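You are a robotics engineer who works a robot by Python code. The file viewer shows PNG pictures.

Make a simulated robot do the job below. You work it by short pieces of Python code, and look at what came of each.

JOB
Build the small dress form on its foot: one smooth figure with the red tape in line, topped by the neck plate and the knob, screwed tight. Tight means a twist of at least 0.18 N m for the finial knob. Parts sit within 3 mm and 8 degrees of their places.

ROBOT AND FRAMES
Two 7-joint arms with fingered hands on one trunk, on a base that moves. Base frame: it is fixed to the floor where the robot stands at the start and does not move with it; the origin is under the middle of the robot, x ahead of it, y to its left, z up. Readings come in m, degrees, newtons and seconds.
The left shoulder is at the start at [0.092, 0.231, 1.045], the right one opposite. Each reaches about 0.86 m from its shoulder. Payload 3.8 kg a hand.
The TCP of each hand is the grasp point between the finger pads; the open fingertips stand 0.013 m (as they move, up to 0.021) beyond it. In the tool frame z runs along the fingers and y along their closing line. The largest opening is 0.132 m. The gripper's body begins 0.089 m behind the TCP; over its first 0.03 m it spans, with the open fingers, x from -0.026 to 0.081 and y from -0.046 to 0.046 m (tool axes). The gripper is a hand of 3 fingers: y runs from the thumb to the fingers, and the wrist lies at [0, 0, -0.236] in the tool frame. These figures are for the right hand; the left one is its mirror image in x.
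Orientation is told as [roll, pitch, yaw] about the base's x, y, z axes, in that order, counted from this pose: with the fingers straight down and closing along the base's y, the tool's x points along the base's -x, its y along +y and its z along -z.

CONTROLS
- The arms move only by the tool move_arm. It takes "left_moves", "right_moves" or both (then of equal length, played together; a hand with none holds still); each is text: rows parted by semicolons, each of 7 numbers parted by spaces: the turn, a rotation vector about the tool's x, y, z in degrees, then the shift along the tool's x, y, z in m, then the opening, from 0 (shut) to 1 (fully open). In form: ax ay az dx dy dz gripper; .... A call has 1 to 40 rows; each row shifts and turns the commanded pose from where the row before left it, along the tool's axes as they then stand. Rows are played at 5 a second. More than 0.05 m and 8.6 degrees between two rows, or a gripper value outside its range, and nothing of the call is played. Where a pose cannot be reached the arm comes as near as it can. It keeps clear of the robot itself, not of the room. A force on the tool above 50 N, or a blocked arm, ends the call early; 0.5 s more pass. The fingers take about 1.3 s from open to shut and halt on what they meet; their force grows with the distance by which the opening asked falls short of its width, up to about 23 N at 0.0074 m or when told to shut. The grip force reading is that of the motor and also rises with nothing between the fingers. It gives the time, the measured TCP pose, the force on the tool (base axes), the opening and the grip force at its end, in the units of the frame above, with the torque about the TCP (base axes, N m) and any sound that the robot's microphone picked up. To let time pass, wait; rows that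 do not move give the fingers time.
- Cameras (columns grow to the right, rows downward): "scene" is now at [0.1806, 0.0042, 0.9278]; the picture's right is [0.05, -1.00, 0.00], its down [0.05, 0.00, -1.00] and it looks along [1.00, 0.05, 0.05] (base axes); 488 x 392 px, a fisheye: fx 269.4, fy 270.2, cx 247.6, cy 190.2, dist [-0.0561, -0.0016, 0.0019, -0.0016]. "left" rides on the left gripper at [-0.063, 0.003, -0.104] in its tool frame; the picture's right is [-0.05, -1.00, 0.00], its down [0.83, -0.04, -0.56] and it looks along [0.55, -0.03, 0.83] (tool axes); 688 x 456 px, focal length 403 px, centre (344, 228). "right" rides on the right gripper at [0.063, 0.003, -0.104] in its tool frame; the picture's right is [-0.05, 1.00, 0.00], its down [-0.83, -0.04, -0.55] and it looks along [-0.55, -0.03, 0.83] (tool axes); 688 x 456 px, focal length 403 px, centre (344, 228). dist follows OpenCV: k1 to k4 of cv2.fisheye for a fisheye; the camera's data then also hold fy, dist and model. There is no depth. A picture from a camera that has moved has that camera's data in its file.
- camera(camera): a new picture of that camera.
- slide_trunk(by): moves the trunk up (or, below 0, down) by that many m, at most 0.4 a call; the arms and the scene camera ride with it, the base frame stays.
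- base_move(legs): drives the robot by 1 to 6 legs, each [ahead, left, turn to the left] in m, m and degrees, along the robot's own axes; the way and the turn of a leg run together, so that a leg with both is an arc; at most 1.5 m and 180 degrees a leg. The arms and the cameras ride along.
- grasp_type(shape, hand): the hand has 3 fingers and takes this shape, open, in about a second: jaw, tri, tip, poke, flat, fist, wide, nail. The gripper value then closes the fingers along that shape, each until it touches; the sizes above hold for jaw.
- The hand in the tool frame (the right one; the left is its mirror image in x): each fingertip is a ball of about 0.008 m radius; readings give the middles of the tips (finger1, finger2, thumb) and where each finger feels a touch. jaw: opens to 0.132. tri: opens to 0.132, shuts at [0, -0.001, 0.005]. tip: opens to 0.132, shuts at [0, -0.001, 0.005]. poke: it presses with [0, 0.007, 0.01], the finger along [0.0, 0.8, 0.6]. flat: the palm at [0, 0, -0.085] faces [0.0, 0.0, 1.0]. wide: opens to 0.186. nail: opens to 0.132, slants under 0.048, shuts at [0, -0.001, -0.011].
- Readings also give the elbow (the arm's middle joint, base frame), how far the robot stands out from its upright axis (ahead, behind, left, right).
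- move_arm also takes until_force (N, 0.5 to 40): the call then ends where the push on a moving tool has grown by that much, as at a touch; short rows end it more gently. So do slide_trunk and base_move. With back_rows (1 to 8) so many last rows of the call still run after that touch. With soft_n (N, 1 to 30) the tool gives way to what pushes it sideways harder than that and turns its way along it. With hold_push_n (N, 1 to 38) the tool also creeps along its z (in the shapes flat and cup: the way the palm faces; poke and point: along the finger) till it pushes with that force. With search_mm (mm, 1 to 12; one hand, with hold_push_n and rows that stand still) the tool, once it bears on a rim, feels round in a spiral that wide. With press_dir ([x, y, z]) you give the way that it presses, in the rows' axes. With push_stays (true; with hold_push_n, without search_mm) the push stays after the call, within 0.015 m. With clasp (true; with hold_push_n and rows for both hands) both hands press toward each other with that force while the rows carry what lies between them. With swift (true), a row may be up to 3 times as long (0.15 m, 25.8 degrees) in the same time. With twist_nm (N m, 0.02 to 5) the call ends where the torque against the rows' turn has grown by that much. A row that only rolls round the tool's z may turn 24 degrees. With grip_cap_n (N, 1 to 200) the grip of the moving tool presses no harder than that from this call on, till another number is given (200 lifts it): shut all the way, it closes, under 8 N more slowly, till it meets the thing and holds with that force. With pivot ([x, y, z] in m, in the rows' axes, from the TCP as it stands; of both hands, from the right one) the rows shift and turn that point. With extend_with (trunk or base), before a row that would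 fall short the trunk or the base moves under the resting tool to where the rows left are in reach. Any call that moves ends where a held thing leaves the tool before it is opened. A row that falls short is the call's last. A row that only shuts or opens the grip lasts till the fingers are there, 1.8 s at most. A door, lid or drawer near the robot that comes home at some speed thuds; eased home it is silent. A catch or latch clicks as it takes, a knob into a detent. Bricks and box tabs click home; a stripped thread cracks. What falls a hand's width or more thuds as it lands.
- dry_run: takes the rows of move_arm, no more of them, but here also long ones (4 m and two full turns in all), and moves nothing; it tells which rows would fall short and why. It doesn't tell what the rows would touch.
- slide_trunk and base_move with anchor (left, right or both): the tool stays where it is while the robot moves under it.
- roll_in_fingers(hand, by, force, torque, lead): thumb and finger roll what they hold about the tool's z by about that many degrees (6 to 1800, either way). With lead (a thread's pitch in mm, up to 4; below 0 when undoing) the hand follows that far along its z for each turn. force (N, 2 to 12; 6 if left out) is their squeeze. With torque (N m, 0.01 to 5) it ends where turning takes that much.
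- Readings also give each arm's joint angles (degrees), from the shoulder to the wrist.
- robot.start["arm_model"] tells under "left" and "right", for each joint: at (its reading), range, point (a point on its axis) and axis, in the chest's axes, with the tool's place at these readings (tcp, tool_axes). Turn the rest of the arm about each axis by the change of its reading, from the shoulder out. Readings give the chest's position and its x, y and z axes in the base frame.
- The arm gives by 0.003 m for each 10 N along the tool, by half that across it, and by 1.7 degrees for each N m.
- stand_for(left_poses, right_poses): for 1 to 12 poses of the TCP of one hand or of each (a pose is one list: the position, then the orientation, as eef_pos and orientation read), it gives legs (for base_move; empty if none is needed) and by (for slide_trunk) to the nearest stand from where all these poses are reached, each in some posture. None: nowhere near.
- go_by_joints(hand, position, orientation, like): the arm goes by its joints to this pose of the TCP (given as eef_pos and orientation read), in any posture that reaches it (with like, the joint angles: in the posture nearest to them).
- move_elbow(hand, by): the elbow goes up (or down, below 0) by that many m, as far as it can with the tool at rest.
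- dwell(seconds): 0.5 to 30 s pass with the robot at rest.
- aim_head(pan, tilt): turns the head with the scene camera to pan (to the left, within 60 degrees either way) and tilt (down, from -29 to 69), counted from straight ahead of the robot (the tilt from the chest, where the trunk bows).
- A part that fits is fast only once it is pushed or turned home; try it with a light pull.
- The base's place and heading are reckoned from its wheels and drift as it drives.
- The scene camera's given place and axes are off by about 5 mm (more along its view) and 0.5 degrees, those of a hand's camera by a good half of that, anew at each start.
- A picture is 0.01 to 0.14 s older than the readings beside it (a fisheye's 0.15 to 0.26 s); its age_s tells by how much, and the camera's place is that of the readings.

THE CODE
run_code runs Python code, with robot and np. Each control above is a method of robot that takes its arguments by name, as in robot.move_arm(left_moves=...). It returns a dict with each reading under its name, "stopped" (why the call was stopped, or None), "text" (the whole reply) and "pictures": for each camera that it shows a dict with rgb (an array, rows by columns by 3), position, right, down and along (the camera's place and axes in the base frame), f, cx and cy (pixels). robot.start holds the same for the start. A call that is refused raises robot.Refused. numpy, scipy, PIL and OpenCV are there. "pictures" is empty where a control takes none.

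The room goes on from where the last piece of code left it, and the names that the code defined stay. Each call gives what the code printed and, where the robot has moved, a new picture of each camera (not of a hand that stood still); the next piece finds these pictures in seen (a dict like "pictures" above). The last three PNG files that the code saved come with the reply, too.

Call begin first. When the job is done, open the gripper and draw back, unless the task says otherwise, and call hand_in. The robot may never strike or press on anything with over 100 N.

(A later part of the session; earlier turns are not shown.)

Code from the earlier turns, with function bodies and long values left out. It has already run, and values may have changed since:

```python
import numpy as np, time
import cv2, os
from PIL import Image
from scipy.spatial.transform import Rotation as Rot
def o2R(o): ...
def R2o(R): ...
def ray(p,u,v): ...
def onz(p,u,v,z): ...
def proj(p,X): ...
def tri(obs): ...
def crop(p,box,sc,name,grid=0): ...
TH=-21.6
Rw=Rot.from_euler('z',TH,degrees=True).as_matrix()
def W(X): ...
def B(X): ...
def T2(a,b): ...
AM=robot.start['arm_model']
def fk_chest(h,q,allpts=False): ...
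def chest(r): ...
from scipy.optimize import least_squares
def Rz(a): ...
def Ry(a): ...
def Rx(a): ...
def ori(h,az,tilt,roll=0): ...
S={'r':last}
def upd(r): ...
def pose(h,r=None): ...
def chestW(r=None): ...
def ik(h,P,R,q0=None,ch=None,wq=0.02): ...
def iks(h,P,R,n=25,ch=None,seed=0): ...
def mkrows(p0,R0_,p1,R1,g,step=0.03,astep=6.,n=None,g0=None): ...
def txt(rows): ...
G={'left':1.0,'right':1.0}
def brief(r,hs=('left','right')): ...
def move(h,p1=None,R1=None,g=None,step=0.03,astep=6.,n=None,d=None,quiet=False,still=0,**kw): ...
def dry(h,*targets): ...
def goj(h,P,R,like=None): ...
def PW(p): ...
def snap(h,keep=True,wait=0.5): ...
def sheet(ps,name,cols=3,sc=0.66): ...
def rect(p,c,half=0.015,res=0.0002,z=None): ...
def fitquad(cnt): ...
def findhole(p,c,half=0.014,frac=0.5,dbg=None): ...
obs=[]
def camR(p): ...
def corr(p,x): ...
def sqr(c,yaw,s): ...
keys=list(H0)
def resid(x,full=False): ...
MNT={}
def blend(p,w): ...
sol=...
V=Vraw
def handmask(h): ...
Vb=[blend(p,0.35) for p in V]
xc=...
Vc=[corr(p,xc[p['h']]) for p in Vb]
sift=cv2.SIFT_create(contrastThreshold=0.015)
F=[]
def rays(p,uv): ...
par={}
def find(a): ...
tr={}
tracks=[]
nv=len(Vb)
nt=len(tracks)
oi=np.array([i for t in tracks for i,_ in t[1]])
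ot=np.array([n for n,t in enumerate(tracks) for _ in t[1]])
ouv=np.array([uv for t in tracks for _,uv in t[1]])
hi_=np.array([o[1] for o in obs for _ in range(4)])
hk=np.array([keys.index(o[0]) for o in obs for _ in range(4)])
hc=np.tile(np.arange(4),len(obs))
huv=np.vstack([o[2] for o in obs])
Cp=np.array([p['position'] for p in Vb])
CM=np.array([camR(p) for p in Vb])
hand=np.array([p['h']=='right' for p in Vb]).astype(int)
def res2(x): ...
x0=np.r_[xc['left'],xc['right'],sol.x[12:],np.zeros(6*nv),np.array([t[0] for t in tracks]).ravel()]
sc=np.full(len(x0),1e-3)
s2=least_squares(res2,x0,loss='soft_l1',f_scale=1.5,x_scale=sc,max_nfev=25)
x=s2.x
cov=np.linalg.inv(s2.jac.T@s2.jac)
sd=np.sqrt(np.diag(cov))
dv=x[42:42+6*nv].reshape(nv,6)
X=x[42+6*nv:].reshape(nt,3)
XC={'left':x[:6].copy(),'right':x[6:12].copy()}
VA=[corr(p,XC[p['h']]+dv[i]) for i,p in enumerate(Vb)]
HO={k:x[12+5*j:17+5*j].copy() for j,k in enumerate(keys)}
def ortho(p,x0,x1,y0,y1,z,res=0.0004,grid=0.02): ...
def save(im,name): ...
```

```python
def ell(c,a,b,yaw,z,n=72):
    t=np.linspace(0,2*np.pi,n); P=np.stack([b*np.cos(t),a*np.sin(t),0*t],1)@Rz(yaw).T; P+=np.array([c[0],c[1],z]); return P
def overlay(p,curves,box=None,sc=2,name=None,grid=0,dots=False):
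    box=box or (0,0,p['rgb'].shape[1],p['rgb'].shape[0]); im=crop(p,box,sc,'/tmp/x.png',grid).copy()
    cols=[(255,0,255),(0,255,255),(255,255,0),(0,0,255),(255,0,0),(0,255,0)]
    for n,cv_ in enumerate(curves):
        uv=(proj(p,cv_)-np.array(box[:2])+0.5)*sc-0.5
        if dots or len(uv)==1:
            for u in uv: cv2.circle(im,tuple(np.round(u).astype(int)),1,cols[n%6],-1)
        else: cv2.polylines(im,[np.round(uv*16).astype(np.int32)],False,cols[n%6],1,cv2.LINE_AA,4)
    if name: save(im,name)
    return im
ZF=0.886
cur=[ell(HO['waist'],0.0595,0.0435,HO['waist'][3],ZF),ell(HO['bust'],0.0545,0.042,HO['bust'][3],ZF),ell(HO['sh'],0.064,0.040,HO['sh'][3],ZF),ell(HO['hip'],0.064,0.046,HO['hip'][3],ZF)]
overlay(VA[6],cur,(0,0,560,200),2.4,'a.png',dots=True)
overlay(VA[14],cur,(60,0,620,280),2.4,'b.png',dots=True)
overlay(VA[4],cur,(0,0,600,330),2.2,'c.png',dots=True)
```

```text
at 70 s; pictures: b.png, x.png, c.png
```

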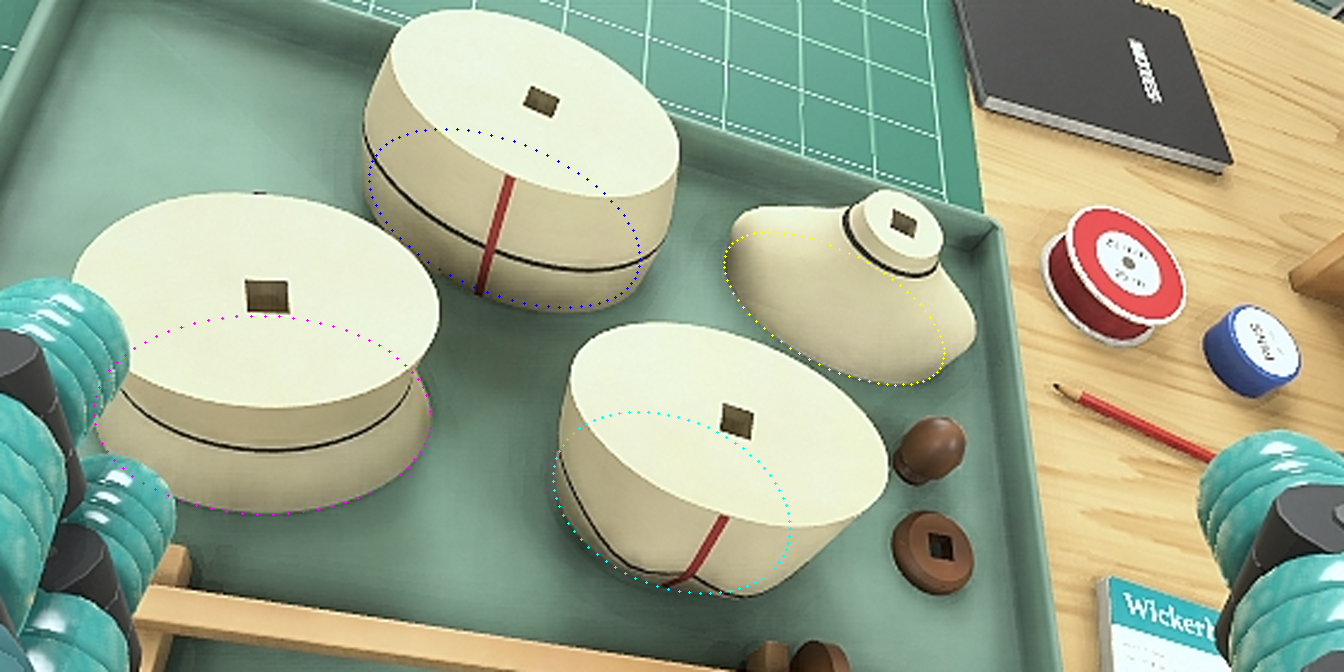

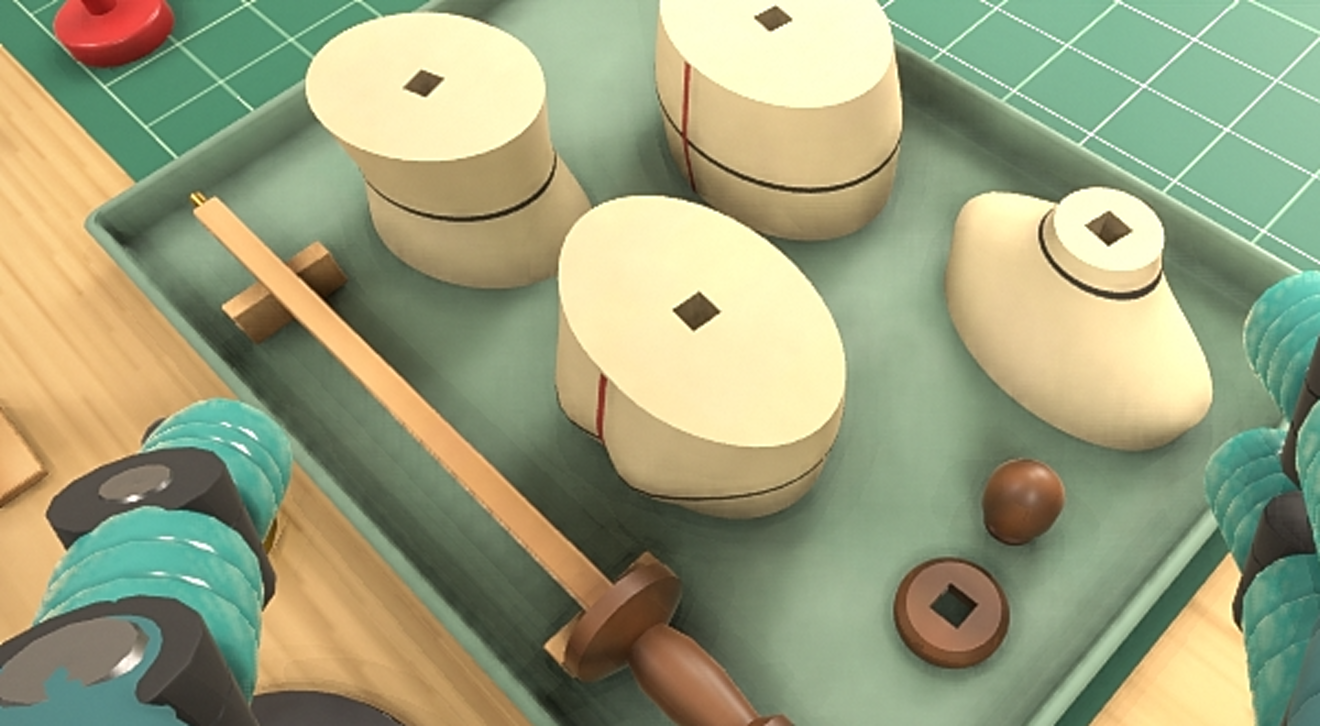

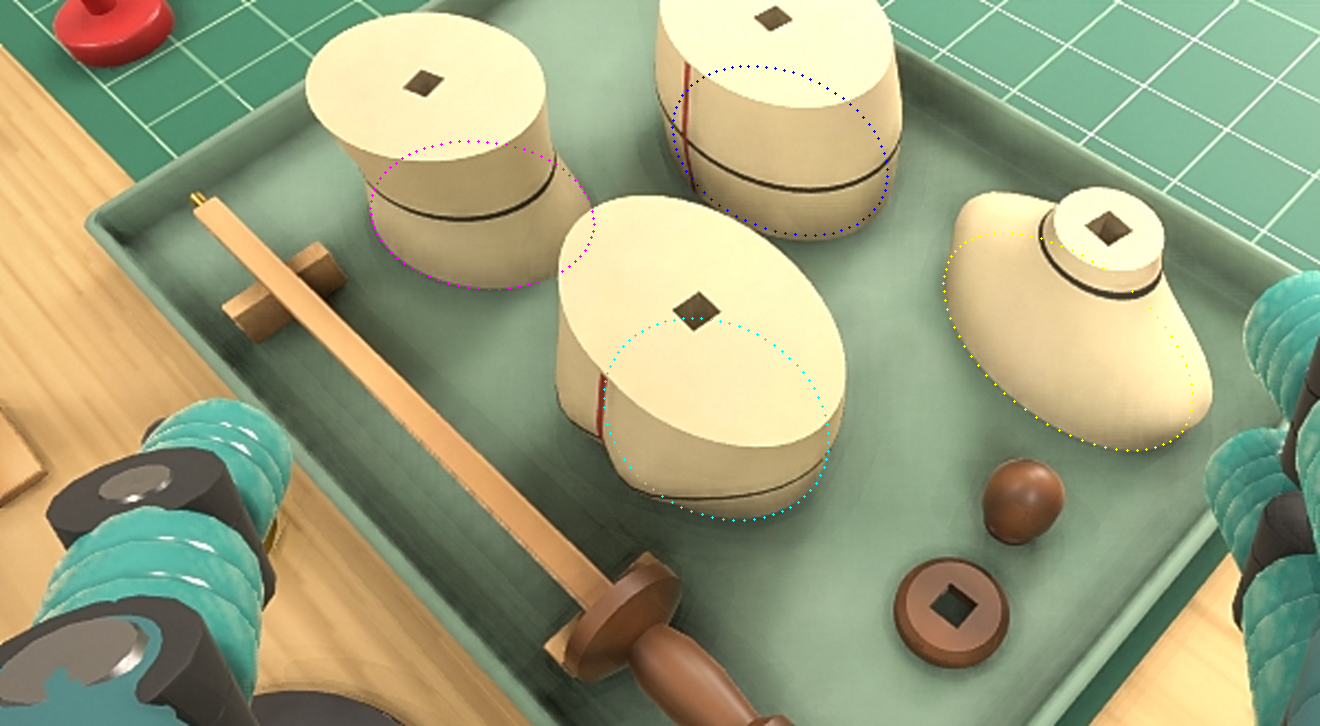

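```python
def crop(p,box,sc,name=None,grid=0):
    im=p['rgb'] if isinstance(p,dict) else p
    x0,y0,x1,y1=[int(v) for v in box]; x0=max(x0,0); y0=max(y0,0)
    c=cv2.resize(np.ascontiguousarray(im[y0:y1,x0:x1]),None,fx=sc,fy=sc,interpolation=cv2.INTER_CUBIC)
    if grid:
        for x in range((x0//grid+1)*grid,x1,grid):
            X=int((x-x0+.5)*sc); cv2.line(c,(X,0),(X,8),(255,0,255),1); cv2.putText(c,str(x),(X-12,20),0,0.4,(255,0,255),1)
        for y in range((y0//grid+1)*grid,y1,grid):
            Y=int((y-y0+.5)*sc); cv2.line(c,(0,Y),(8,Y),(255,0,255),1); cv2.putText(c,str(y),(10,Y+4),0,0.4,(255,0,255),1)
    if name: Image.fromarray(c).save(name)
    return c
def overlay(p,curves,box=None,sc=2,name=None,grid=0,dots=False):
    box=box or (0,0,p['rgb'].shape[1],p['rgb'].shape[0]); box=(max(int(box[0]),0),max(int(box[1]),0),int(box[2]),int(box[3])); im=crop(p,box,sc,None,grid).copy()
    cols=[(255,0,255),(0,255,255),(255,255,0),(0,0,255),(255,0,0),(0,255,0)]
    for n,cv_ in enumerate(curves):
        uv=(proj(p,cv_)-np.array(box[:2])+0.5)*sc-0.5
        if dots or len(uv)==1:
            for u in uv: cv2.circle(im,tuple(int(a) for a in np.round(u)),1,cols[n%6],-1)
        else: cv2.polylines(im,[np.round(uv*16).astype(np.int32)],False,cols[n%6],1,cv2.LINE_AA,4)
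    if name: save(im,name)
    return im
def sub(p,X,half=40,sc=5,curves=(),grid=10,dots=False):
    u,v=proj(p,X)[0]; u=int(np.clip(u,half,p['rgb'].shape[1]-half)); v=int(np.clip(v,half,p['rgb'].shape[0]-half))
    return overlay(p,list(curves),(u-half,v-half,u+half,v+half),sc,None,grid,dots)
Xt=[1.07,0.73,0.912]; Xb=[1.07,0.335,0.912]
save(np.vstack([np.hstack([sub(VA[i],Xt,30,7) for i in (11,12,4)]),np.hstack([sub(VA[i],Xb,30,7) for i in (2,4,16)])]),'a.png')
```

```text
at 70 s; pictures: a.png
```

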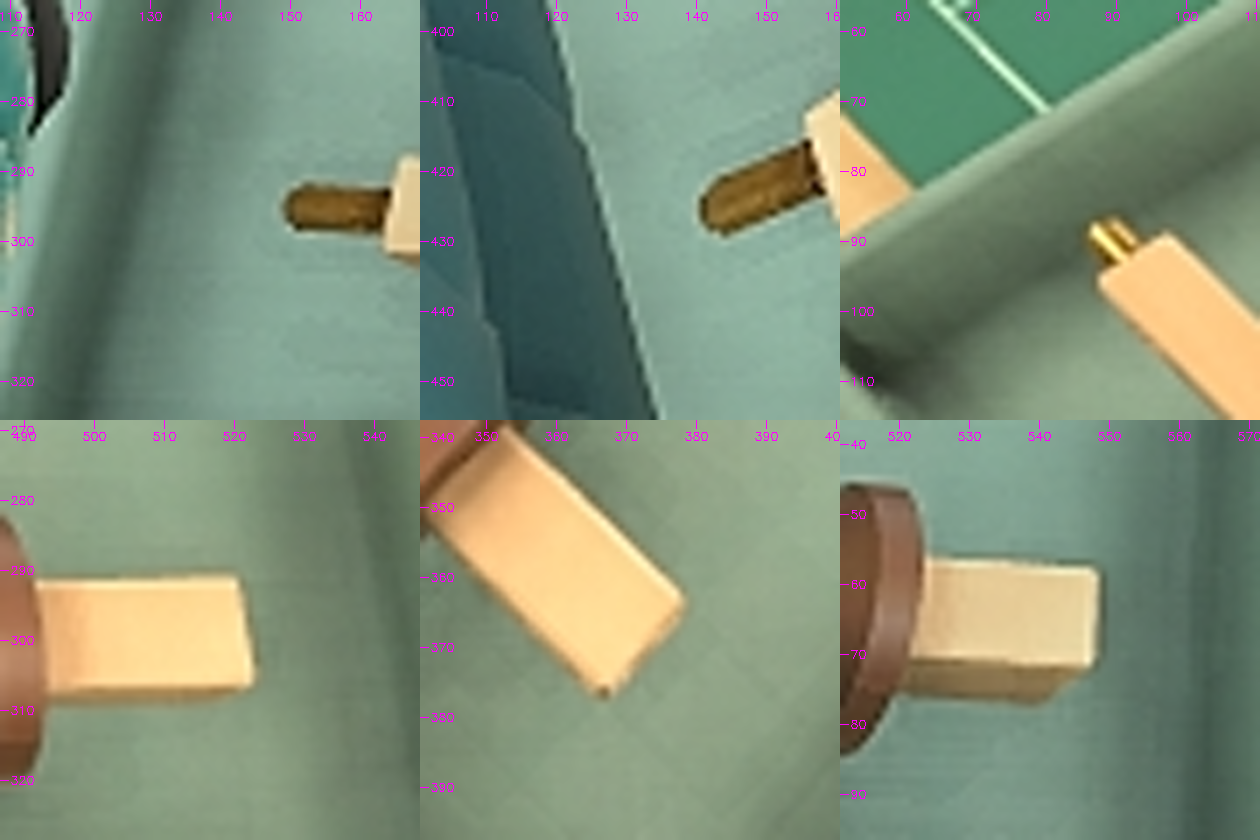

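```python
A=VA
print('tenon far',tri([(A[2],520.5,290.8),(A[4],378.5,363.3),(A[16],548.7,57.7)]))
print('tenon near',tri([(A[2],523,306.5),(A[4],366.5,377),(A[16],547.7,71.5)]))
print('top far',tri([(A[11],166,287.7),(A[12],155.5,412),(A[4],97.5,89)]))
print('top near',tri([(A[11],163.3,301),(A[4],87.5,95.5)]))
print('stud',tri([(A[11],149,295.3),(A[12],141,426.3),(A[4],87.5,87.8)]))
save(ortho(A[2],1.04,1.11,0.31,0.48,0.911,res=0.00015,grid=0.01),'a.png')
save(np.hstack([sub(A[i],[1.192,0.355,0.90],40,5) for i in (2,5,15)]),'b.png')
save(np.vstack([np.hstack([sub(A[i],[1.192,0.355,0.90],40,5) for i in (2,5,15)]),np.hstack([sub(A[i],[1.192,0.355,0.90],40,5) for i in (3,8,18)])]),'b.png')
```

```text
tenon far (array([1.0753, 0.3336, 0.9182]), [0.00010655669184271924, 3.506417901697956e-05, 8.543342055080647e-05])
tenon near (array([1.0635, 0.3338, 0.9182]), [0.00016396537758458731, 0.00035276423487486775, 0.00040471881635132344])
top far (array([1.078 , 0.707 , 0.9173]), [0.0001541026891103766, 0.00032160882316396795, 0.0001781052706267383])
top near (array([1.0668, 0.707 , 0.9172]), [5.636515724602268e-05, 5.6365157246277814e-05])
stud (array([1.0722, 0.7216, 0.9131]), [0.0005027449798530859, 0.0001533060163248697, 0.0004363241938523825])
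at 70 s; pictures: a.png, b.png
```

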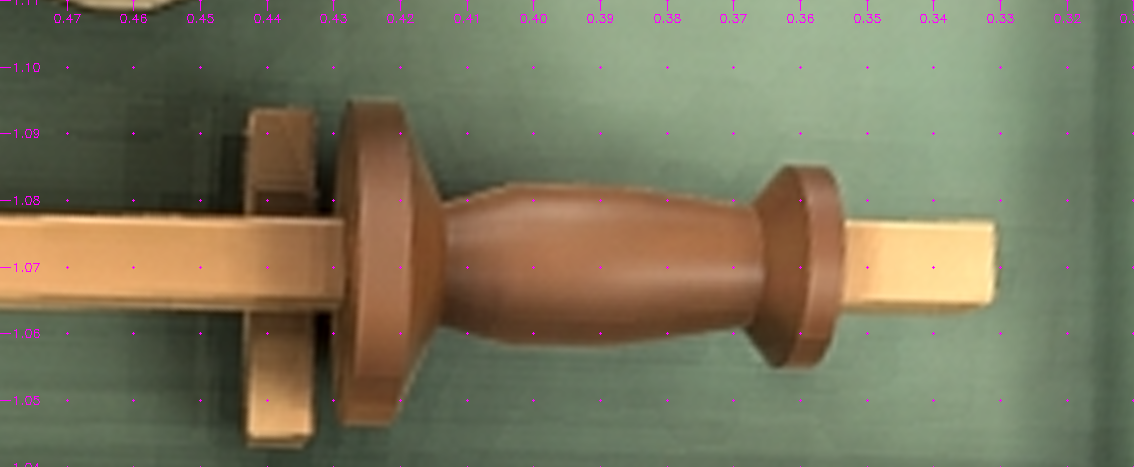

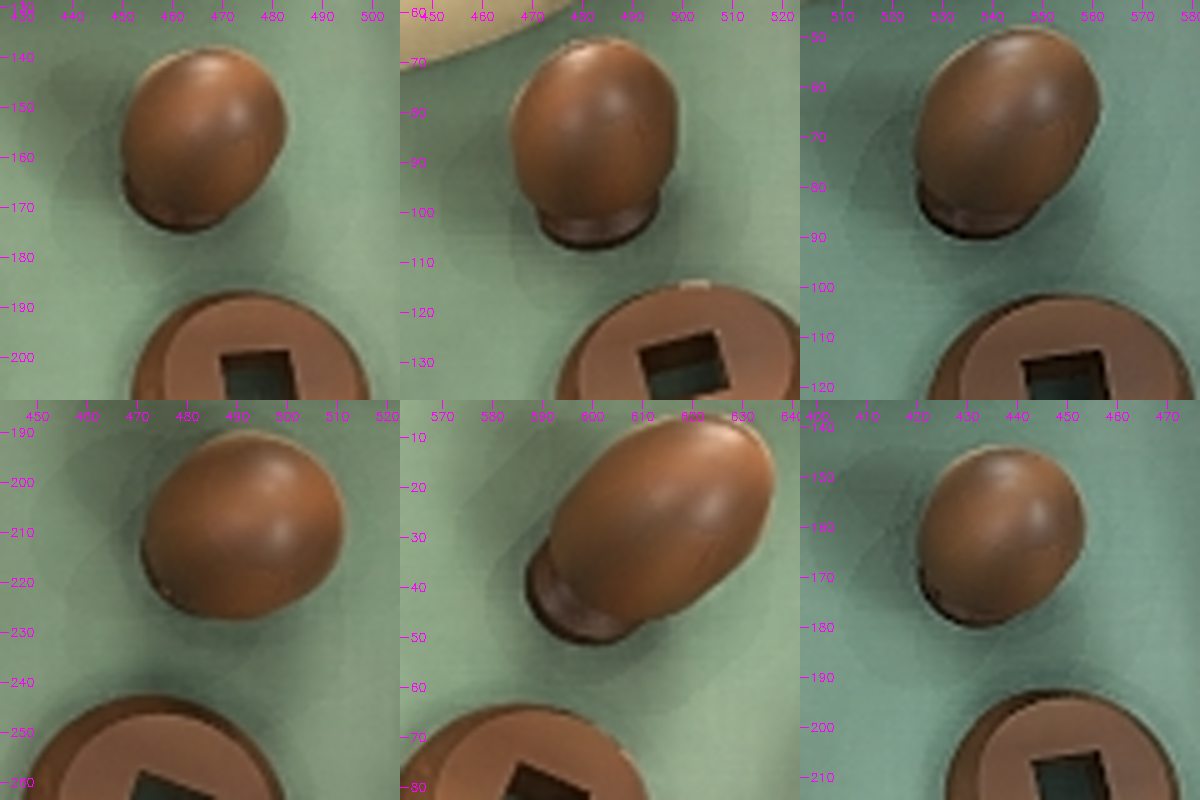

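```python
move('left',[0.95,0.76,1.27],ori('left',0,45),quiet=True)
q,e,m,pts=ik('right',[0.86,0.42,1.07],ori('right',10,5)); print(q,e,m)
move('right',[0.88,0.38,1.15],ori('right',10,15),quiet=True)
move('right',[0.86,0.42,1.07],ori('right',10,5))
upd(robot.aim_head(pan=-10,tilt=0))
ims=[];FT={}
def grip(h,g,still=2,**kw):
    G[h]=g; return upd(robot.move_arm(**{h+'_moves':txt([[0]*6+[g]]*still)},**kw))
for shp,gs in [('jaw',[1,0.7,0.25,0.08]),('wide',[1,0.75]),('tip',[0.4,0.2]),('nail',[0.4,0.28]),('tri',[0.4,0.2])]:
    if shp!='jaw': upd(robot.grasp_type(shape=shp,hand='right'))
    for g in gs:
        r=grip('right',g); p=snap('scene',keep=False)
        r=S['r']; print(shp,g,r['right_grip_width'],r['right_fingertips'])
        tp,R=pose('right')
        cur=[np.array([tp+R@np.array([0,y,z]) for y in np.arange(-0.1,0.101,0.02) for z in np.arange(-0.1,0.021,0.02)])]
        u,v=proj(p,tp)[0]
        im=overlay(p,cur,(u-130,v-130,u+130,v+40),1.5,dots=True); cv2.putText(im,'%s %.2f'%(shp,g),(5,245),0,0.6,(255,255,0),2); ims.append(im)
upd(robot.grasp_type(shape='jaw',hand='right')); G['right']=1
save(np.vstack([np.hstack(ims[i:i+4]) for i in (0,4,8)]),'a.png')
```

```text
[ 99.4095  43.9444 -66.1364  94.3693 -84.422   96.1721 -27.8388] 1.9060636074097243e-05 18.82790149203558
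right p [0.8584 0.4173 1.0721] z [ 0.092  0.019 -0.996] y [ 0.169 -0.986 -0.003] F [ 0.1  0.5 -0.4] T [-0.01  0.01  0.  ] w 0.1318 gf 0.1 q [ 99  45 -66  96 -85  96 -27]
  stopped: None ["right joints allow a turn about the tool's z of: [200.0, -140.0]"]
jaw 1 0.1318 [[0.0119, 0.0745, 0.0057], [-0.0125, 0.0748, 0.0046], [-0.0003, -0.075, 0.0035]]
jaw 0.7 0.0913 [[0.0117, 0.0544, 0.0052], [-0.0112, 0.0537, 0.005], [-0.0007, -0.0555, 0.0051]]
jaw 0.25 0.0327 [[0.0118, 0.0238, 0.0052], [-0.0122, 0.0246, 0.0053], [0.0, -0.0255, 0.004]]
jaw 0.08 0.0114 [[0.0118, 0.0122, 0.0056], [-0.0119, 0.0128, 0.005], [-0.0002, -0.0141, 0.003]]
wide 1 0.186 [[0.0122, 0.1016, -0.0126], [-0.0124, 0.1019, -0.0126], [0.0002, -0.1028, -0.016]]
wide 0.75 0.1354 [[0.0123, 0.077, 0.0038], [-0.012, 0.077, 0.0039], [-0.0002, -0.0786, 0.0018]]
tip 0.4 0.0527 [[0.0125, 0.0342, 0.0053], [-0.0117, 0.0342, 0.0058], [0.0001, -0.0359, 0.0037]]
tip 0.2 0.0263 [[0.0115, 0.021, 0.005], [-0.012, 0.0215, 0.0045], [-0.0003, -0.0223, 0.0034]]
nail 0.4 0.0532 [[0.0119, 0.0343, -0.0068], [-0.0119, 0.0349, -0.0071], [-0.0006, -0.0351, -0.0088]]
nail 0.28 0.0373 [[0.0119, 0.0269, -0.0108], [-0.0116, 0.027, -0.0112], [0.0008, -0.0271, -0.012]]
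tri 0.4 0.0537 [[0.0124, 0.0337, 0.0047], [-0.0123, 0.0331, 0.0051], [0.0004, -0.0358, 0.0035]]
tri 0.2 0.0249 [[0.012, 0.021, 0.0062], [-0.0118, 0.0214, 0.0059], [-0.0001, -0.0229, 0.0043]]
at 105 s; pictures: scene, right, left, a.png
```

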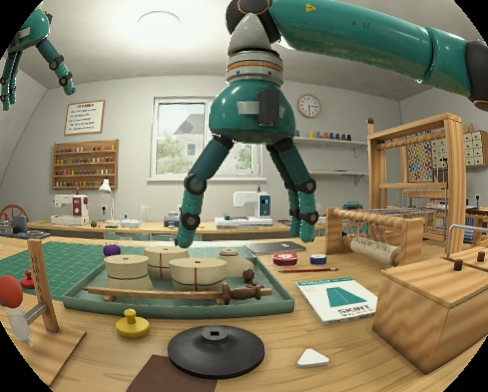

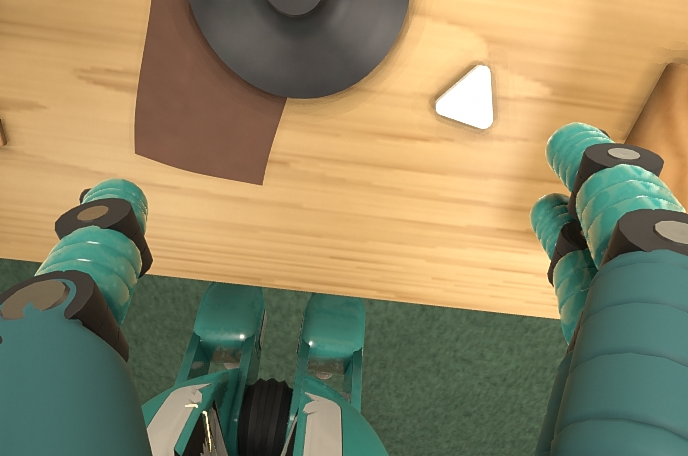

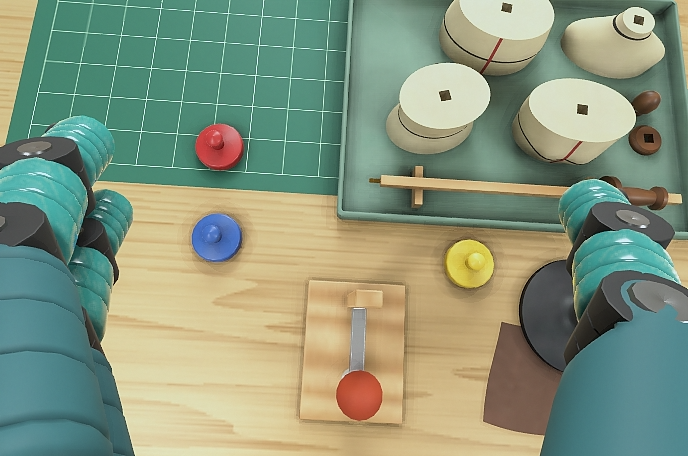

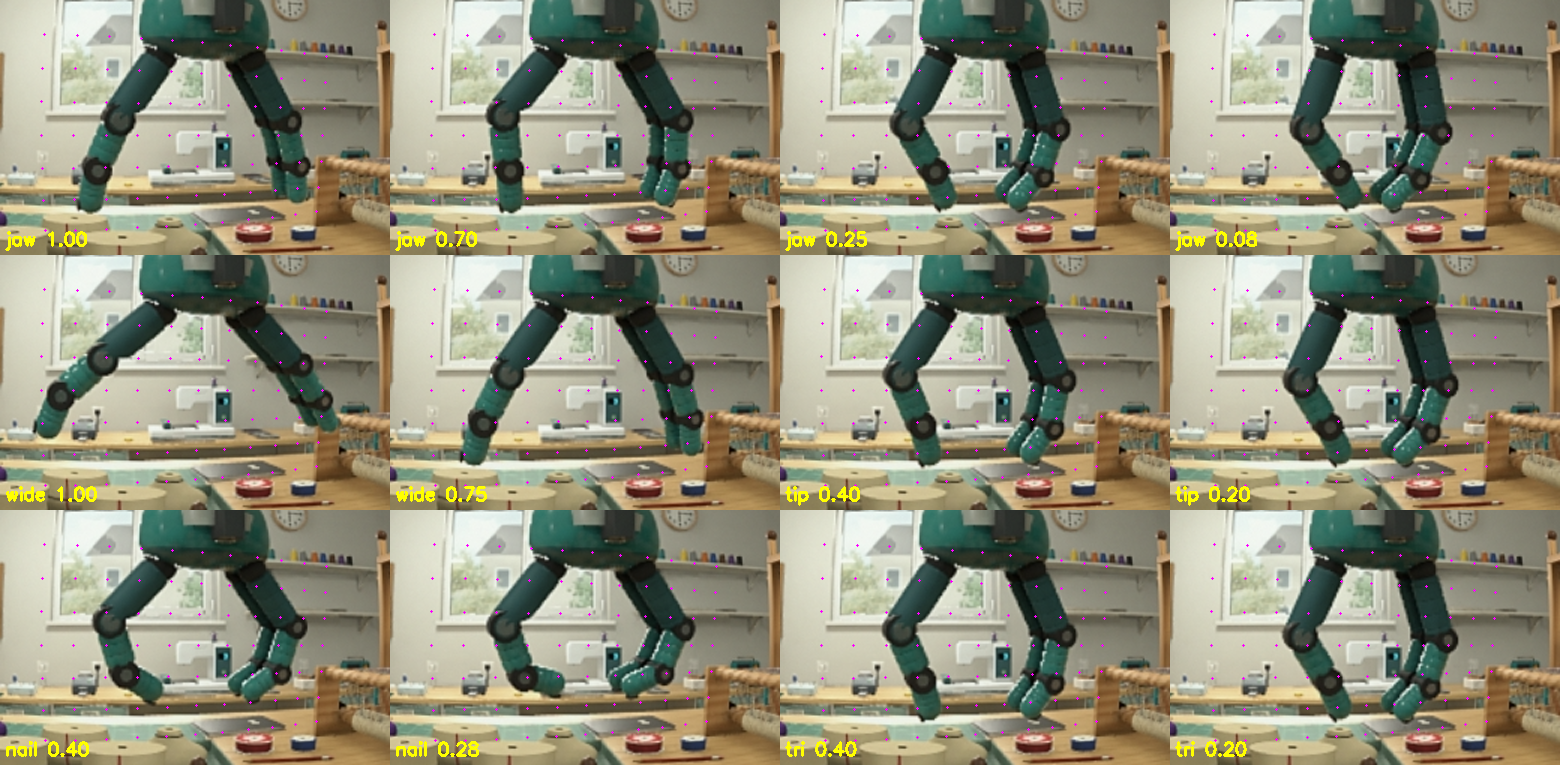

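```python
p=corr(PW(seen['right']),XC['right'])
for z in (0.8,0.85,0.9,0.95): print('belly',onz(p,265,378,z),onz(p,330,395,z))
for z in (0.4,0.5): print('knee',onz(p,335,293,z))
print('edge',onz(p,300,291,0.88))
def chest_at(x,y,hd,z=1.183,pitch=7.35,off=-0.0165): return (np.array([x,y,z])+Rz(hd)@np.array([off,0,0]),Rz(hd)@Ry(pitch))
def path(h,poses,ch,q0,n=6,verbose=True):
    q=np.array(q0,float); out=[]
    q,e,m,pts=ik(h,*poses[0],q,ch); out.append((q,e,m,pts[3]))
    for (p0,Ra),(p1,Rb) in zip(poses[:-1],poses[1:]):
        w=Rot.from_matrix(Ra.T@Rb).as_rotvec(); em=0;mm=999
        for i in range(1,n+1):
            q,e,m,pts=ik(h,np.array(p0)+(np.array(p1)-p0)*i/n,Ra@Rot.from_rotvec(w*i/n).as_matrix(),q,ch); em=max(em,e);mm=min(mm,m)
        out.append((q,em,mm,pts[3]))
    if verbose:
        for q,e,m,el in out: print('   ',q.round(),'err %.4f marg %.0f'%(e,m),el.round(2))
    return out
qr=[100,45,-66,96,-85,60,-60]
for st in [(0.45,0.55,30),(0.45,0.58,40)]:
    ch=chest_at(*st); print(st)
    path('right',[([1.0,0.45,1.15],ori('right',45,30)),([1.071,0.52,1.05],ori('right',90,0)),([1.071,0.52,0.917],ori('right',90,0)),([1.0,0.5,1.15],ori('right',90,0)),([0.922,0.455,1.15],ori('right',90,90)),([0.922,0.455,1.075],ori('right',90,90))],ch,qr)
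    print(' hip')
    path('right',[([1.15,0.55,1.1],ori('right',0,55)),([1.291,0.562,0.93],ori('right',-10,55)),([1.25,0.562,1.1],ori('right',-10,55)),([0.99,0.455,1.33],ori('right',45,55)),([0.922,0.455,1.33],ori('right',90,55)),([0.922,0.455,1.02],ori('right',90,55))],ch,[110,37,-90,84,-127,66,-5])
```

```text
belly [0.463 0.479 0.8  ] [0.4415 0.3889 0.8   ]
belly [0.5221 0.4715 0.85  ] [0.5035 0.3933 0.85  ]
belly [0.5812 0.4639 0.9   ] [0.5654 0.3977 0.9   ]
belly [0.6403 0.4564 0.95  ] [0.6274 0.4021 0.95  ]
knee [0.3075 0.3798 0.4   ]
knee [0.3849 0.3852 0.5   ]
edge [0.6772 0.4381 0.88  ]
(0.45, 0.55, 30)
    [ 91. 109. -63. 120. -76.  70. -68.] err 0.0000 marg 24 [0.77 0.11 1.3 ]
    [  92.   70.  -72.   80.  -81.   95. -120.] err 0.0000 marg 20 [0.9  0.28 1.26]
    [  80.   67.  -76.   81.  -86.   80. -119.] err 0.0000 marg 23 [0.9  0.28 1.2 ]
    [ 101.   78.  -67.   93.  -72.  105. -110.] err 0.0000 marg 10 [0.88 0.24 1.3 ]
    [ 153.  146. -147.  118.  -20.   52. -172.] err 0.0039 marg 0 [0.67 0.06 1.13]
    [ 146.  147. -147.  120.  -25.   50. -172.] err 0.0450 marg 0 [0.65 0.05 1.14]
 hip
    [ 105.   74.  -96.  108. -132.   75.    7.] err 0.0001 marg 32 [0.88 0.27 1.3 ]
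    [  87.   46.  -99.   55. -136.   55.    7.] err 0.0001 marg 27 [0.91 0.39 1.18]
    [ 103.   60.  -96.   76. -127.   71.   -1.] err 0.0000 marg 29 [0.9  0.34 1.28]
    [130. 114. -80. 118. -75.  68. -67.] err 0.0001 marg 24 [0.74 0.09 1.3 ]
    [ 131.  115.  -88.  103.  -33.   77. -124.] err 0.0000 marg 28 [0.74 0.09 1.3 ]
    [ 116.  120. -130.  122.  -28.   37. -171.] err 0.0001 marg 1 [0.72 0.07 1.27]
(0.45, 0.58, 40)
    [ 88. 132. -67. 125. -68.  66. -77.] err 0.0000 marg 15 [0.73 0.13 1.31]
    [  85.   92.  -71.   93.  -77.   92. -119.] err 0.0000 marg 21 [0.9  0.27 1.27]
    [  73.   88.  -76.   95.  -83.   74. -117.] err 0.0000 marg 26 [0.91 0.28 1.23]
    [  94.   99.  -64.  104.  -69.  105. -110.] err 0.0000 marg 10 [0.88 0.24 1.3 ]
    [ 127.  147. -124.  113.  -11.   63. -172.] err 0.0459 marg 0 [0.69 0.1  1.18]
    [ 133.  147. -136.  111.  -19.   63. -172.] err 0.0702 marg 0 [0.7  0.11 1.17]
 hip
    [ 104.   95.  -98.  120. -134.   76.    7.] err 0.0000 marg 24 [0.89 0.27 1.3 ]
    [  85.   68. -104.   75. -140.   57.   17.] err 0.0000 marg 23 [0.94 0.39 1.21]
    [ 103.   81. -100.   92. -129.   73.    4.] err 0.0000 marg 26 [0.92 0.34 1.29]
    [134. 130. -75. 120. -73.  81. -71.] err 0.0002 marg 17 [0.76 0.13 1.25]
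    [ 142.  130.  -87.  105.  -40.   91. -116.] err 0.0000 marg 15 [0.77 0.13 1.24]
    [ 115.  146. -125.  124.  -40.   51. -166.] err 0.0001 marg 0 [0.68 0.1  1.22]
at 105 s; pictures: none, as the robot has not moved
```

```python
ps=PW(seen['scene']); pl=corr(PW(seen['left']),XC['left'])
print('post top',tri([(ps,36,240),(pl,365,298)]), 'ball',tri([(ps,10,293),(pl,359,396)]))
print('box corner top far-left',tri([(ps,381,269),(A[9],354,319)]))
print('box knob',tri([(ps,458,262),(A[9],475,419)]))
print('handle',tri([(ps,450,228),(A[9],541,358)]))
print('loom base',onz(A[9],482,220,0.88),onz(A[9],537,168,0.92))
print('yellow',tri([(ps,130,313),(pl,475,261)]))
print('tray corners',onz(A[9],277,224,0.91),onz(A[10],368,222,0.91))
print('tray wall',tri([(A[10],368,219),(A[19],249,251)]))
```

```text
post top (array([0.9307, 0.726 , 1.0412]), [0.007257327434472604, 0.007257327434472484]) ball (array([0.8414, 0.7255, 0.987 ]), [0.0053576590976902125, 0.005357659097690116])
box corner top far-left (array([0.9077, 0.2037, 0.9969]), [0.00034699039332067105, 0.0003469903933206989])
box knob (array([0.8211, 0.104 , 1.0094]), [0.0019199758315477738, 0.0019199758315478067])
handle (array([0.8762, 0.0602, 1.0519]), [0.0033803436249501915, 0.003380343624950075])
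loom base [1.02   0.0377 0.88  ] [ 1.0719 -0.0211  0.92  ]
yellow (array([0.9802, 0.5884, 0.9188]), [0.005222402766978518, 0.005222402766978613])
tray corners [1.0214 0.2934 0.91  ] [1.0231 0.7589 0.91  ]
tray wall (array([1.0311, 0.7577, 0.8934]), [0.0005777148427600129, 0.0005777148427602967])
at 105 s; pictures: none, as the robot has not moved
```

```python
_AX={h:np.array(AM[h]['axis'])/np.linalg.norm(AM[h]['axis'],axis=1)[:,None] for h in AM}
_PT={h:np.array(AM[h]['point']) for h in AM}
def _K(a): return np.array([[0,-a[2],a[1]],[a[2],0,-a[0]],[-a[1],a[0],0]])
_KK={h:[(_K(a),_K(a)@_K(a)) for a in _AX[h]] for h in AM}
_TA={h:Rot.from_matrix(np.array(AM[h]['tool_axes']).T).as_matrix() for h in AM}
I3=np.eye(3)
def fk_chest(h,q,allpts=False):
    m=AM[h]; R=I3; t=np.zeros(3); pts=np.empty((7,3)); axs=np.empty((7,3)); th=np.radians(np.array(q)-m['at']); s=np.sin(th); c=1-np.cos(th)
    for i in range(7):
        p=_PT[h][i]; pts[i]=R@p+t; axs[i]=R@_AX[h][i]; K,K2=_KK[h][i]
        R=R@(I3+s[i]*K+c[i]*K2); t=pts[i]-R@p
    P=R@np.array(m['tcp'])+t; Rt=R@_TA[h]
    return (P,Rt,pts,axs) if allpts else (P,Rt)
def logR(M):
    v=np.array([M[2,1]-M[1,2],M[0,2]-M[2,0],M[1,0]-M[0,1]])/2; s=np.linalg.norm(v); a=np.arctan2(s,(np.trace(M)-1)/2)
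    return v*(a/s if s>1e-9 else 1)
def ik(h,P,R,q0=None,ch=None,ns=8):
    cp,cR=ch or chestW()
    Pc=cR.T@(np.array(P)-cp); Rc=cR.T@R
    rg=np.array(AM[h]['range']); q=np.clip(np.array(q0 if q0 is not None else S['r'][h+'_joint angles'],float),rg[:,0],rg[:,1])
    for it in range(40):
        p,Rt,pts,axs=fk_chest(h,q,True)
        e=np.concatenate([Pc-p,0.25*logR(Rc@Rt.T)])
        if it>ns and np.linalg.norm(e)<2e-4: break
        J=np.vstack([np.cross(axs,p-pts).T,0.25*axs.T]); free=np.ones(7,bool)
        for k in range(3):
            Jf=J*free; Jp=Jf.T@np.linalg.inv(Jf@Jf.T+1e-5*np.eye(6)); dq=np.degrees(Jp@e)
            bad=((q>=rg[:,1]-1e-6)&(dq>0))|((q<=rg[:,0]+1e-6)&(dq<0))
            if not bad.any(): break
            free&=~bad
        if it<ns:
            g=4*(np.exp(-(q-rg[:,0])/15)-np.exp(-(rg[:,1]-q)/15)); Jp=J.T@np.linalg.inv(J@J.T+1e-5*np.eye(6)); dq=dq+(np.eye(7)-Jp@J)@g*3
        m=np.abs(dq).max()
        if m>15: dq*=15/m
        q=np.clip(q+dq,rg[:,0],rg[:,1])
    p,Rt,pts,axs=fk_chest(h,q,True)
    err=np.linalg.norm(np.concatenate([Pc-p,0.25*logR(Rc@Rt.T)]))
    return q,err,np.minimum(q-rg[:,0],rg[:,1]-q).min(),(cR@pts.T).T+cp
def search(h,poses,q0,stands,top=6):
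    out=[]
    for st in stands:
        o=path(h,poses,chest_at(*st),q0,n=2,verbose=False)
        out.append((min(m if e<1e-3 else -e*1000 for q,e,m,el in o),min(el[2] for *_,el in o),st))
    out.sort(key=lambda a:-a[0])
    for o in out[:top]: print('marg %.0f elbowz %.2f'%o[:2],o[2])
    return out
t0=time.time()
stands=[(x,y,hd) for x in (0.38,0.44) for y in (0.3,0.36,0.42,0.48,0.54,0.6) for hd in (10,20,30,40,50)]
pp=[([1.0,0.45,1.15],ori('right',45,30)),([1.071,0.52,1.05],ori('right',90,0)),([1.071,0.52,0.917],ori('right',90,0)),([1.0,0.5,1.15],ori('right',90,20)),([0.922,0.455,1.15],ori('right',90,90)),([0.922,0.455,1.075],ori('right',90,90))]
o=search('right',pp,qr,stands); path('right',pp,chest_at(*o[0][2]),qr)
hp=[([1.15,0.55,1.1],ori('right',0,55)),([1.291,0.562,0.93],ori('right',-10,55)),([1.25,0.562,1.1],ori('right',-10,55)),([0.99,0.455,1.33],ori('right',45,55)),([0.922,0.455,1.33],ori('right',90,55)),([0.922,0.455,1.02],ori('right',90,55))]
qh=[110,37,-90,84,-127,66,-5]
o=search('right',hp,qh,stands); path('right',hp,chest_at(*o[0][2]),qh)
print(time.time()-t0)
```

```text
marg 18 elbowz 1.04 (0.44, 0.3, 40)
marg 14 elbowz 1.01 (0.44, 0.36, 30)
marg 14 elbowz 1.00 (0.44, 0.42, 20)
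marg 10 elbowz 0.98 (0.44, 0.54, 10)
marg 9 elbowz 0.99 (0.44, 0.48, 20)
marg 9 elbowz 0.99 (0.38, 0.54, 20)
    [103.  78. -72. 108. -91.  78. -40.] err 0.0000 marg 36 [0.91 0.07 1.31]
    [ 104.   40.  -89.   39.  -72.   92. -121.] err 0.0000 marg 23 [0.89 0.28 1.27]
    [  94.   38.  -94.   42.  -72.   78. -119.] err 0.0000 marg 26 [0.9  0.28 1.2 ]
    [ 112.   67.  -85.   81.  -65.   77. -103.] err 0.0000 marg 38 [0.91 0.14 1.33]
    [  20.   81.  -13.  126.  -38.    8. -149.] err 0.0000 marg 18 [ 0.86 -0.07  1.13]
    [  11.   59.   -6.  122.  -69.   21. -136.] err 0.0000 marg 18 [ 0.82 -0.06  1.01]
marg 15 elbowz 1.14 (0.38, 0.42, 50)
marg 14 elbowz 1.18 (0.44, 0.48, 40)
marg 13 elbowz 1.16 (0.44, 0.42, 40)
marg 8 elbowz 1.19 (0.44, 0.42, 50)
marg 8 elbowz 1.16 (0.44, 0.36, 50)
marg 8 elbowz 1.20 (0.44, 0.54, 40)
    [ 103.   80.  -99.   95. -130.   76.    6.] err 0.0000 marg 34 [0.89 0.26 1.29]
    [  81.   44.  -99.   22. -121.   48.   -8.] err 0.0000 marg 20 [0.87 0.43 1.14]
    [ 100.   64. -100.   57. -123.   68.   -4.] err 0.0000 marg 33 [0.89 0.35 1.27]
    [121. 117. -72. 116. -87.  75. -56.] err 0.0000 marg 28 [0.8  0.08 1.3 ]
    [ 115.  122.  -73.  103.  -43.   73. -114.] err 0.0000 marg 24 [0.79 0.06 1.29]
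    [ 109.  129. -124.  123.  -35.   29. -158.] err 0.0000 marg 14 [0.76 0.03 1.26]
18.255953550338745
at 105 s; pictures: none, as the robot has not moved
```

```python
def basep(r=None):
    r=r or S['r']; b=r['robot x, y, heading']; w=W([b[0],b[1],0]); return np.array([w[0],w[1],b[2]-TH])
def goto(x,y,hd,order='tm'):
    b=basep(); legs=[]
    def mv(h0): 
        d=Rz(-h0)@np.array([x-b[0],y-b[1],0]); return [[float(d[0]),float(d[1]),0]] if np.linalg.norm(d)>0.004 else []
    tn=[[0,0,float(hd-b[2])]] if abs(hd-b[2])>0.7 else []
    legs=tn+mv(hd) if order=='tm' else mv(b[2])+tn
    if legs:
        r=upd(robot.base_move(legs=legs)); S['stand']+=1; print('base',basep().round(3),r['stopped'])
def snap(h,keep=False,wait=0.5):
    if wait: upd(robot.dwell(seconds=wait))
    p=PW(robot.camera(camera=h)['pictures'][h]); p['h']=h
    if h!='scene':
        p['tcp'],p['R']=pose(h); p=corr(blend(p,0.35),XC[h])
        # best estimate of the tool pose that goes with this picture
        t,Rm=MNT[h]; Mc=Rm@Rot.from_rotvec(XC[h][3:]).as_matrix(); tc=t+Rm@XC[h][:3]
        p['R']=camR(p)@Mc.T; p['tcp']=p['position']-p['R']@tc
    return p
move('right',[0.90,0.34,1.22],ori('right',10,30))
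move('left',[0.85,0.72,1.25],ori('left',-10,45),quiet=True)
upd(robot.aim_head(pan=-25,tilt=18))
goto(0.435,0.52,30,'mt')
brief(S['r'])
```

```text
right p [0.8998 0.3407 1.2196] z [ 0.491  0.088 -0.867] y [ 0.175 -0.985 -0.002] F [ 0.3 -0.2 -0.4] T [-0.03  0.03  0.04] w 0.1317 gf 0.1 q [106  62 -58 104 -91  94 -34]
  stopped: None ["right joints allow a turn about the tool's z of: [200.0, -130.0]"]
base [ 0.434  0.521 29.4  ] None
left p [0.7105 0.9517 1.2522] z [ 0.666  0.242 -0.706] y [-0.336  0.942  0.006] F [-0.8 -0.4  0.7] T [ 0.   -0.01  0.01] w 0.1319 gf 0.0 q [104  91 -57 124 -90  78 -37]
right p [0.9383 0.6479 1.2192] z [ 0.384  0.315 -0.868] y [ 0.635 -0.773  0.   ] F [ 0.1 -0.2  0.1] T [-0.02 -0.02  0.03] w 0.1317 gf 0.0 q [105  62 -58 103 -91  93 -34]
at 113 s; pictures: scene, right, left
```

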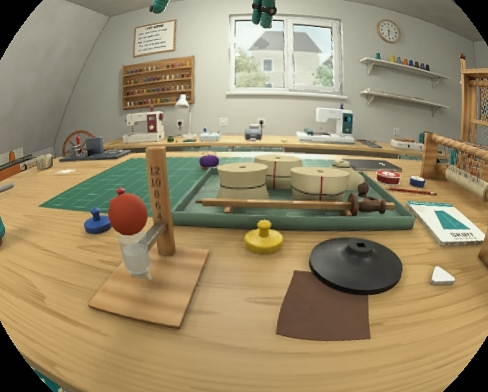

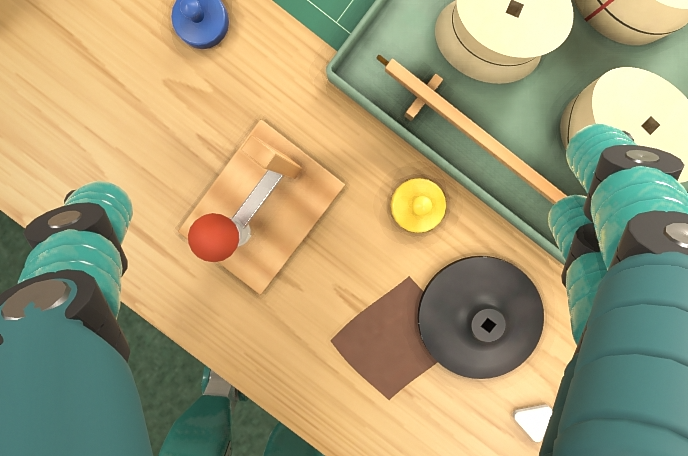

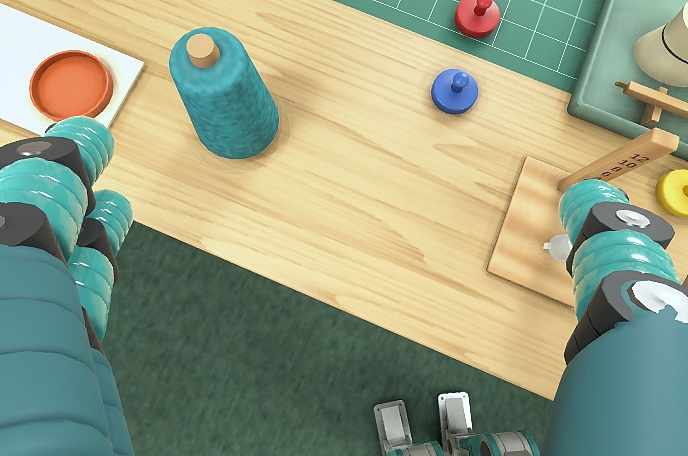

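```python
tw=np.zeros(3)
def Wp(X): return W(X)+tw
def Bp(X): return B(np.array(X,float)-tw)
def pose(h,r=None):
    r=r or S['r']; return Wp(r[h+'_eef_pos']),Rw.T@o2R(r[h+'_orientation'])
def chestW(r=None):
    r=r or S['r']; cp,cR=chest(r); return Wp(cp),Rw.T@cR
def PW(p):
    q=dict(p); q['position']=Wp(p['position'])
    for k in ['right','down','along']: q[k]=W(p[k])
    return q
def basep(r=None):
    r=r or S['r']; b=r['robot x, y, heading']; w=Wp([b[0],b[1],0]); return np.array([w[0],w[1],b[2]-np.degrees(np.arctan2(Rw[1,0],Rw[0,0]))])
def goj(h,P,R,like=None):
    kw={} if like is None else {'like':[float(x) for x in like]}
    r=upd(robot.go_by_joints(hand=h,position=[float(x) for x in Bp(P)],orientation=[float(x) for x in R2o(Rw@R)],**kw)); brief(r,[h]); return r
def brief(r,hs=('left','right')):
    for h in hs:
        p,R=pose(h,r)
        print(h,'p',p,'z',R[:,2].round(3),'y',R[:,1].round(3),'F',W(r[h+'_wrist_force']).round(1),'T',W(r[h+'_ft_torque']).round(2),'w',r[h+'_grip_width'],'gf',r[h+'_gripper_force'],'q',np.round(r[h+'_joint angles']).astype(int),'el',Wp(r[h+'_elbow']).round(2))
    extra=[l for l in r['text'].split('\n') if (not l.startswith(('left_','right_','t:','trunk travel','robot x','stands out','chest','head pan','left joints allow','right joints allow'))) or 'touch' in l or 'mean' in l]
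    if r['stopped'] or extra: print('  stopped:',r['stopped'],extra)
def applyfix(meas,true,rot=True):
    "move the W frame so that meas points land on true points"
    global Rw,tw
    a=np.array(meas,float)[:,:2]; b=np.array(true,float)[:,:2]; ca,cb=a.mean(0),b.mean(0); th=0
    if rot and len(a)>1:
        a0,b0=a-ca,b-cb; th=np.degrees(np.arctan2((a0[:,0]*b0[:,1]-a0[:,1]*b0[:,0]).sum(),(a0*b0).sum()))
    Rr=Rz(th); t=np.r_[cb,0]-Rr@np.r_[ca,0]
    Rw=Rw@Rr.T; tw=Rr@tw+t
    res=(np.c_[a,np.zeros(len(a))]@Rr.T+t)[:,:2]-b
    print('fix: shift mm',((cb-ca)*1e3).round(1),'rot %.2f'%th,'rms mm %.2f'%(np.sqrt((res**2).mean())*1e3),'n',len(a))
def holeat(p,c):
    for dx,dy in [(0,0),(.007,0),(-.007,0),(0,.007),(0,-.007),(.007,.007),(-.007,.007),(.007,-.007),(-.007,-.007)]:
        o=findhole(p,np.array(c[:3])+[dx,dy,0])
        if o is not None:
            o=findhole(p,o[1].mean(0))
            if o is None: continue
            Xs=o[1]; cc=Xs.mean(0); z=((Xs[:,0]-cc[0])+1j*(Xs[:,1]-cc[1]))**4
            return cc,np.degrees(np.angle(-z.sum()))/4,np.linalg.norm(Xs-np.roll(Xs,1,0),axis=1).mean()
    return None
def reloc(ps,ks):
    m=[];t=[]
    for p in ps:
        for k in ks:
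            o=holeat(p,HO[k])
            if o is not None: m.append(o[0]); t.append(HO[k][:3]); print(k,((o[0]-HO[k][:3])*1e3).round(1),'yaw %.1f (%.1f)'%(o[1],HO[k][3]),'side %.1f'%(o[2]*1e3))
    applyfix(m,t)
p1=snap('right')
move('right',[1.05,0.50,1.14],ori('right',30,35))
p2=snap('right')
reloc([p1,p2],['foot','bust','waist','hip','plate','sh'])
```

```text
right p [1.0499 0.5002 1.1426] z [ 0.499  0.291 -0.816] y [ 0.502 -0.865 -0.001] F [ 0.7 -0.7  0.5] T [ 0.03 -0.01 -0.01] w 0.1317 gf 0.1 q [ 85  86 -57 111 -98  76 -43] el [0.84 0.16 1.27]
foot [-0.4 -3.3  0. ] yaw -0.9 (0.7) side 11.4
bust [-0.2 -5.5  0. ] yaw -6.3 (-6.1) side 12.2
foot [-0.8 -3.   0. ] yaw -0.0 (0.7) side 12.0
bust [-0.2 -4.7  0. ] yaw -6.2 (-6.1) side 12.2
fix: shift mm [0.4 4.1] rot 0.48 rms mm 0.24 n 4
at 116 s; pictures: scene, right
```

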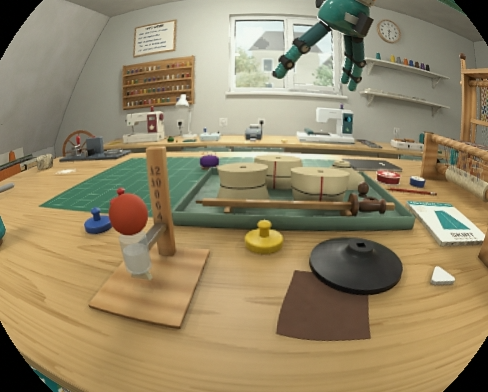

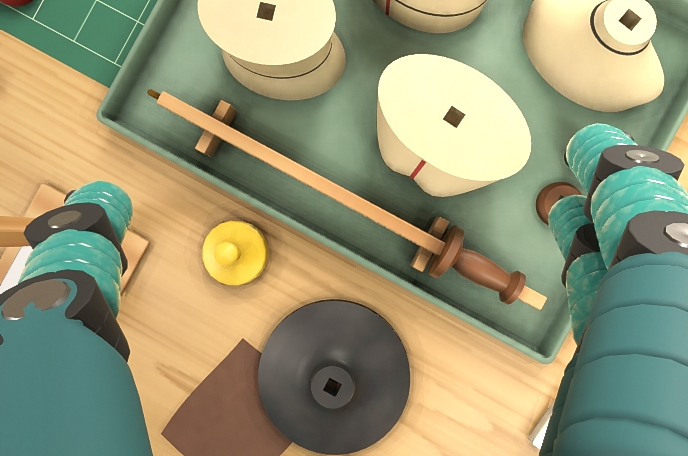

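```python
def circ(r,z,n=40): t=np.linspace(0,2*np.pi,n); return np.stack([r*np.cos(t),r*np.sin(t),np.full(n,z)],1)
HW=0.0056
def polemodel(o,R):
    "o: tenon end centre, R[:,2]: along the pole"
    cs=[]
    def box(z0,z1):
        s=np.array([[1,1],[1,-1],[-1,-1],[-1,1],[1,1]])*HW; pts=[]
        for i in range(4): pts+=[[*s[i],z0],[*s[i],z1],[*s[i+1],z1],[*s[i+1],z0],[*s[i],z0],[*s[i+1],z0]]
        return np.array(pts)
    cs=[box(0,0.022),box(0.094,0.3733),circ(0.0145,0.022),circ(0.0235,0.094),np.array([[0,0,0.3733],[0,0,0.388]])]
    return [o+c@R.T for c in cs]
pz=np.array([0.003,0.3733,-0.0009]); pz/=np.linalg.norm(pz); px=np.cross(pz,[0,0,1]); px/=np.linalg.norm(px)
Rp=np.stack([px,np.cross(pz,px),pz],1); Op=np.array([1.0694,0.3337,0.9126])
Rg=ori('right',89.54,0)
move('right',[1.07,0.525,1.08],ori('right',60,15),quiet=True)
move('right',[1.0709,0.525,1.0],Rg,g=0.19,still=3)
p=snap('right'); print(p['tcp'],S['r']['right_fingertips'])
overlay(p,polemodel(Op,Rp),sc=2,name='a.png')
```

```text
right p [1.0691 0.5237 1.0005] z [-0.002  0.002 -1.   ] y [ 1.    -0.014 -0.002] F [-0.4  0.7  0. ] T [ 0.03 -0.01  0.05] w 0.0253 gf 0.0 q [  85   61  -68   72  -87   93 -120] el [0.89 0.28 1.22]
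  stopped: None ['left_mean force: [-0.16, -0.03, -0.08]', 'right_mean force: [0.02, 0.08, 0.01]']
[1.0702 0.5234 1.0003] [[0.0114, 0.0194, 0.0041], [-0.0125, 0.0206, 0.0044], [-0.0009, -0.0207, 0.0041]]
at 121 s; pictures: scene, right, a.png
```

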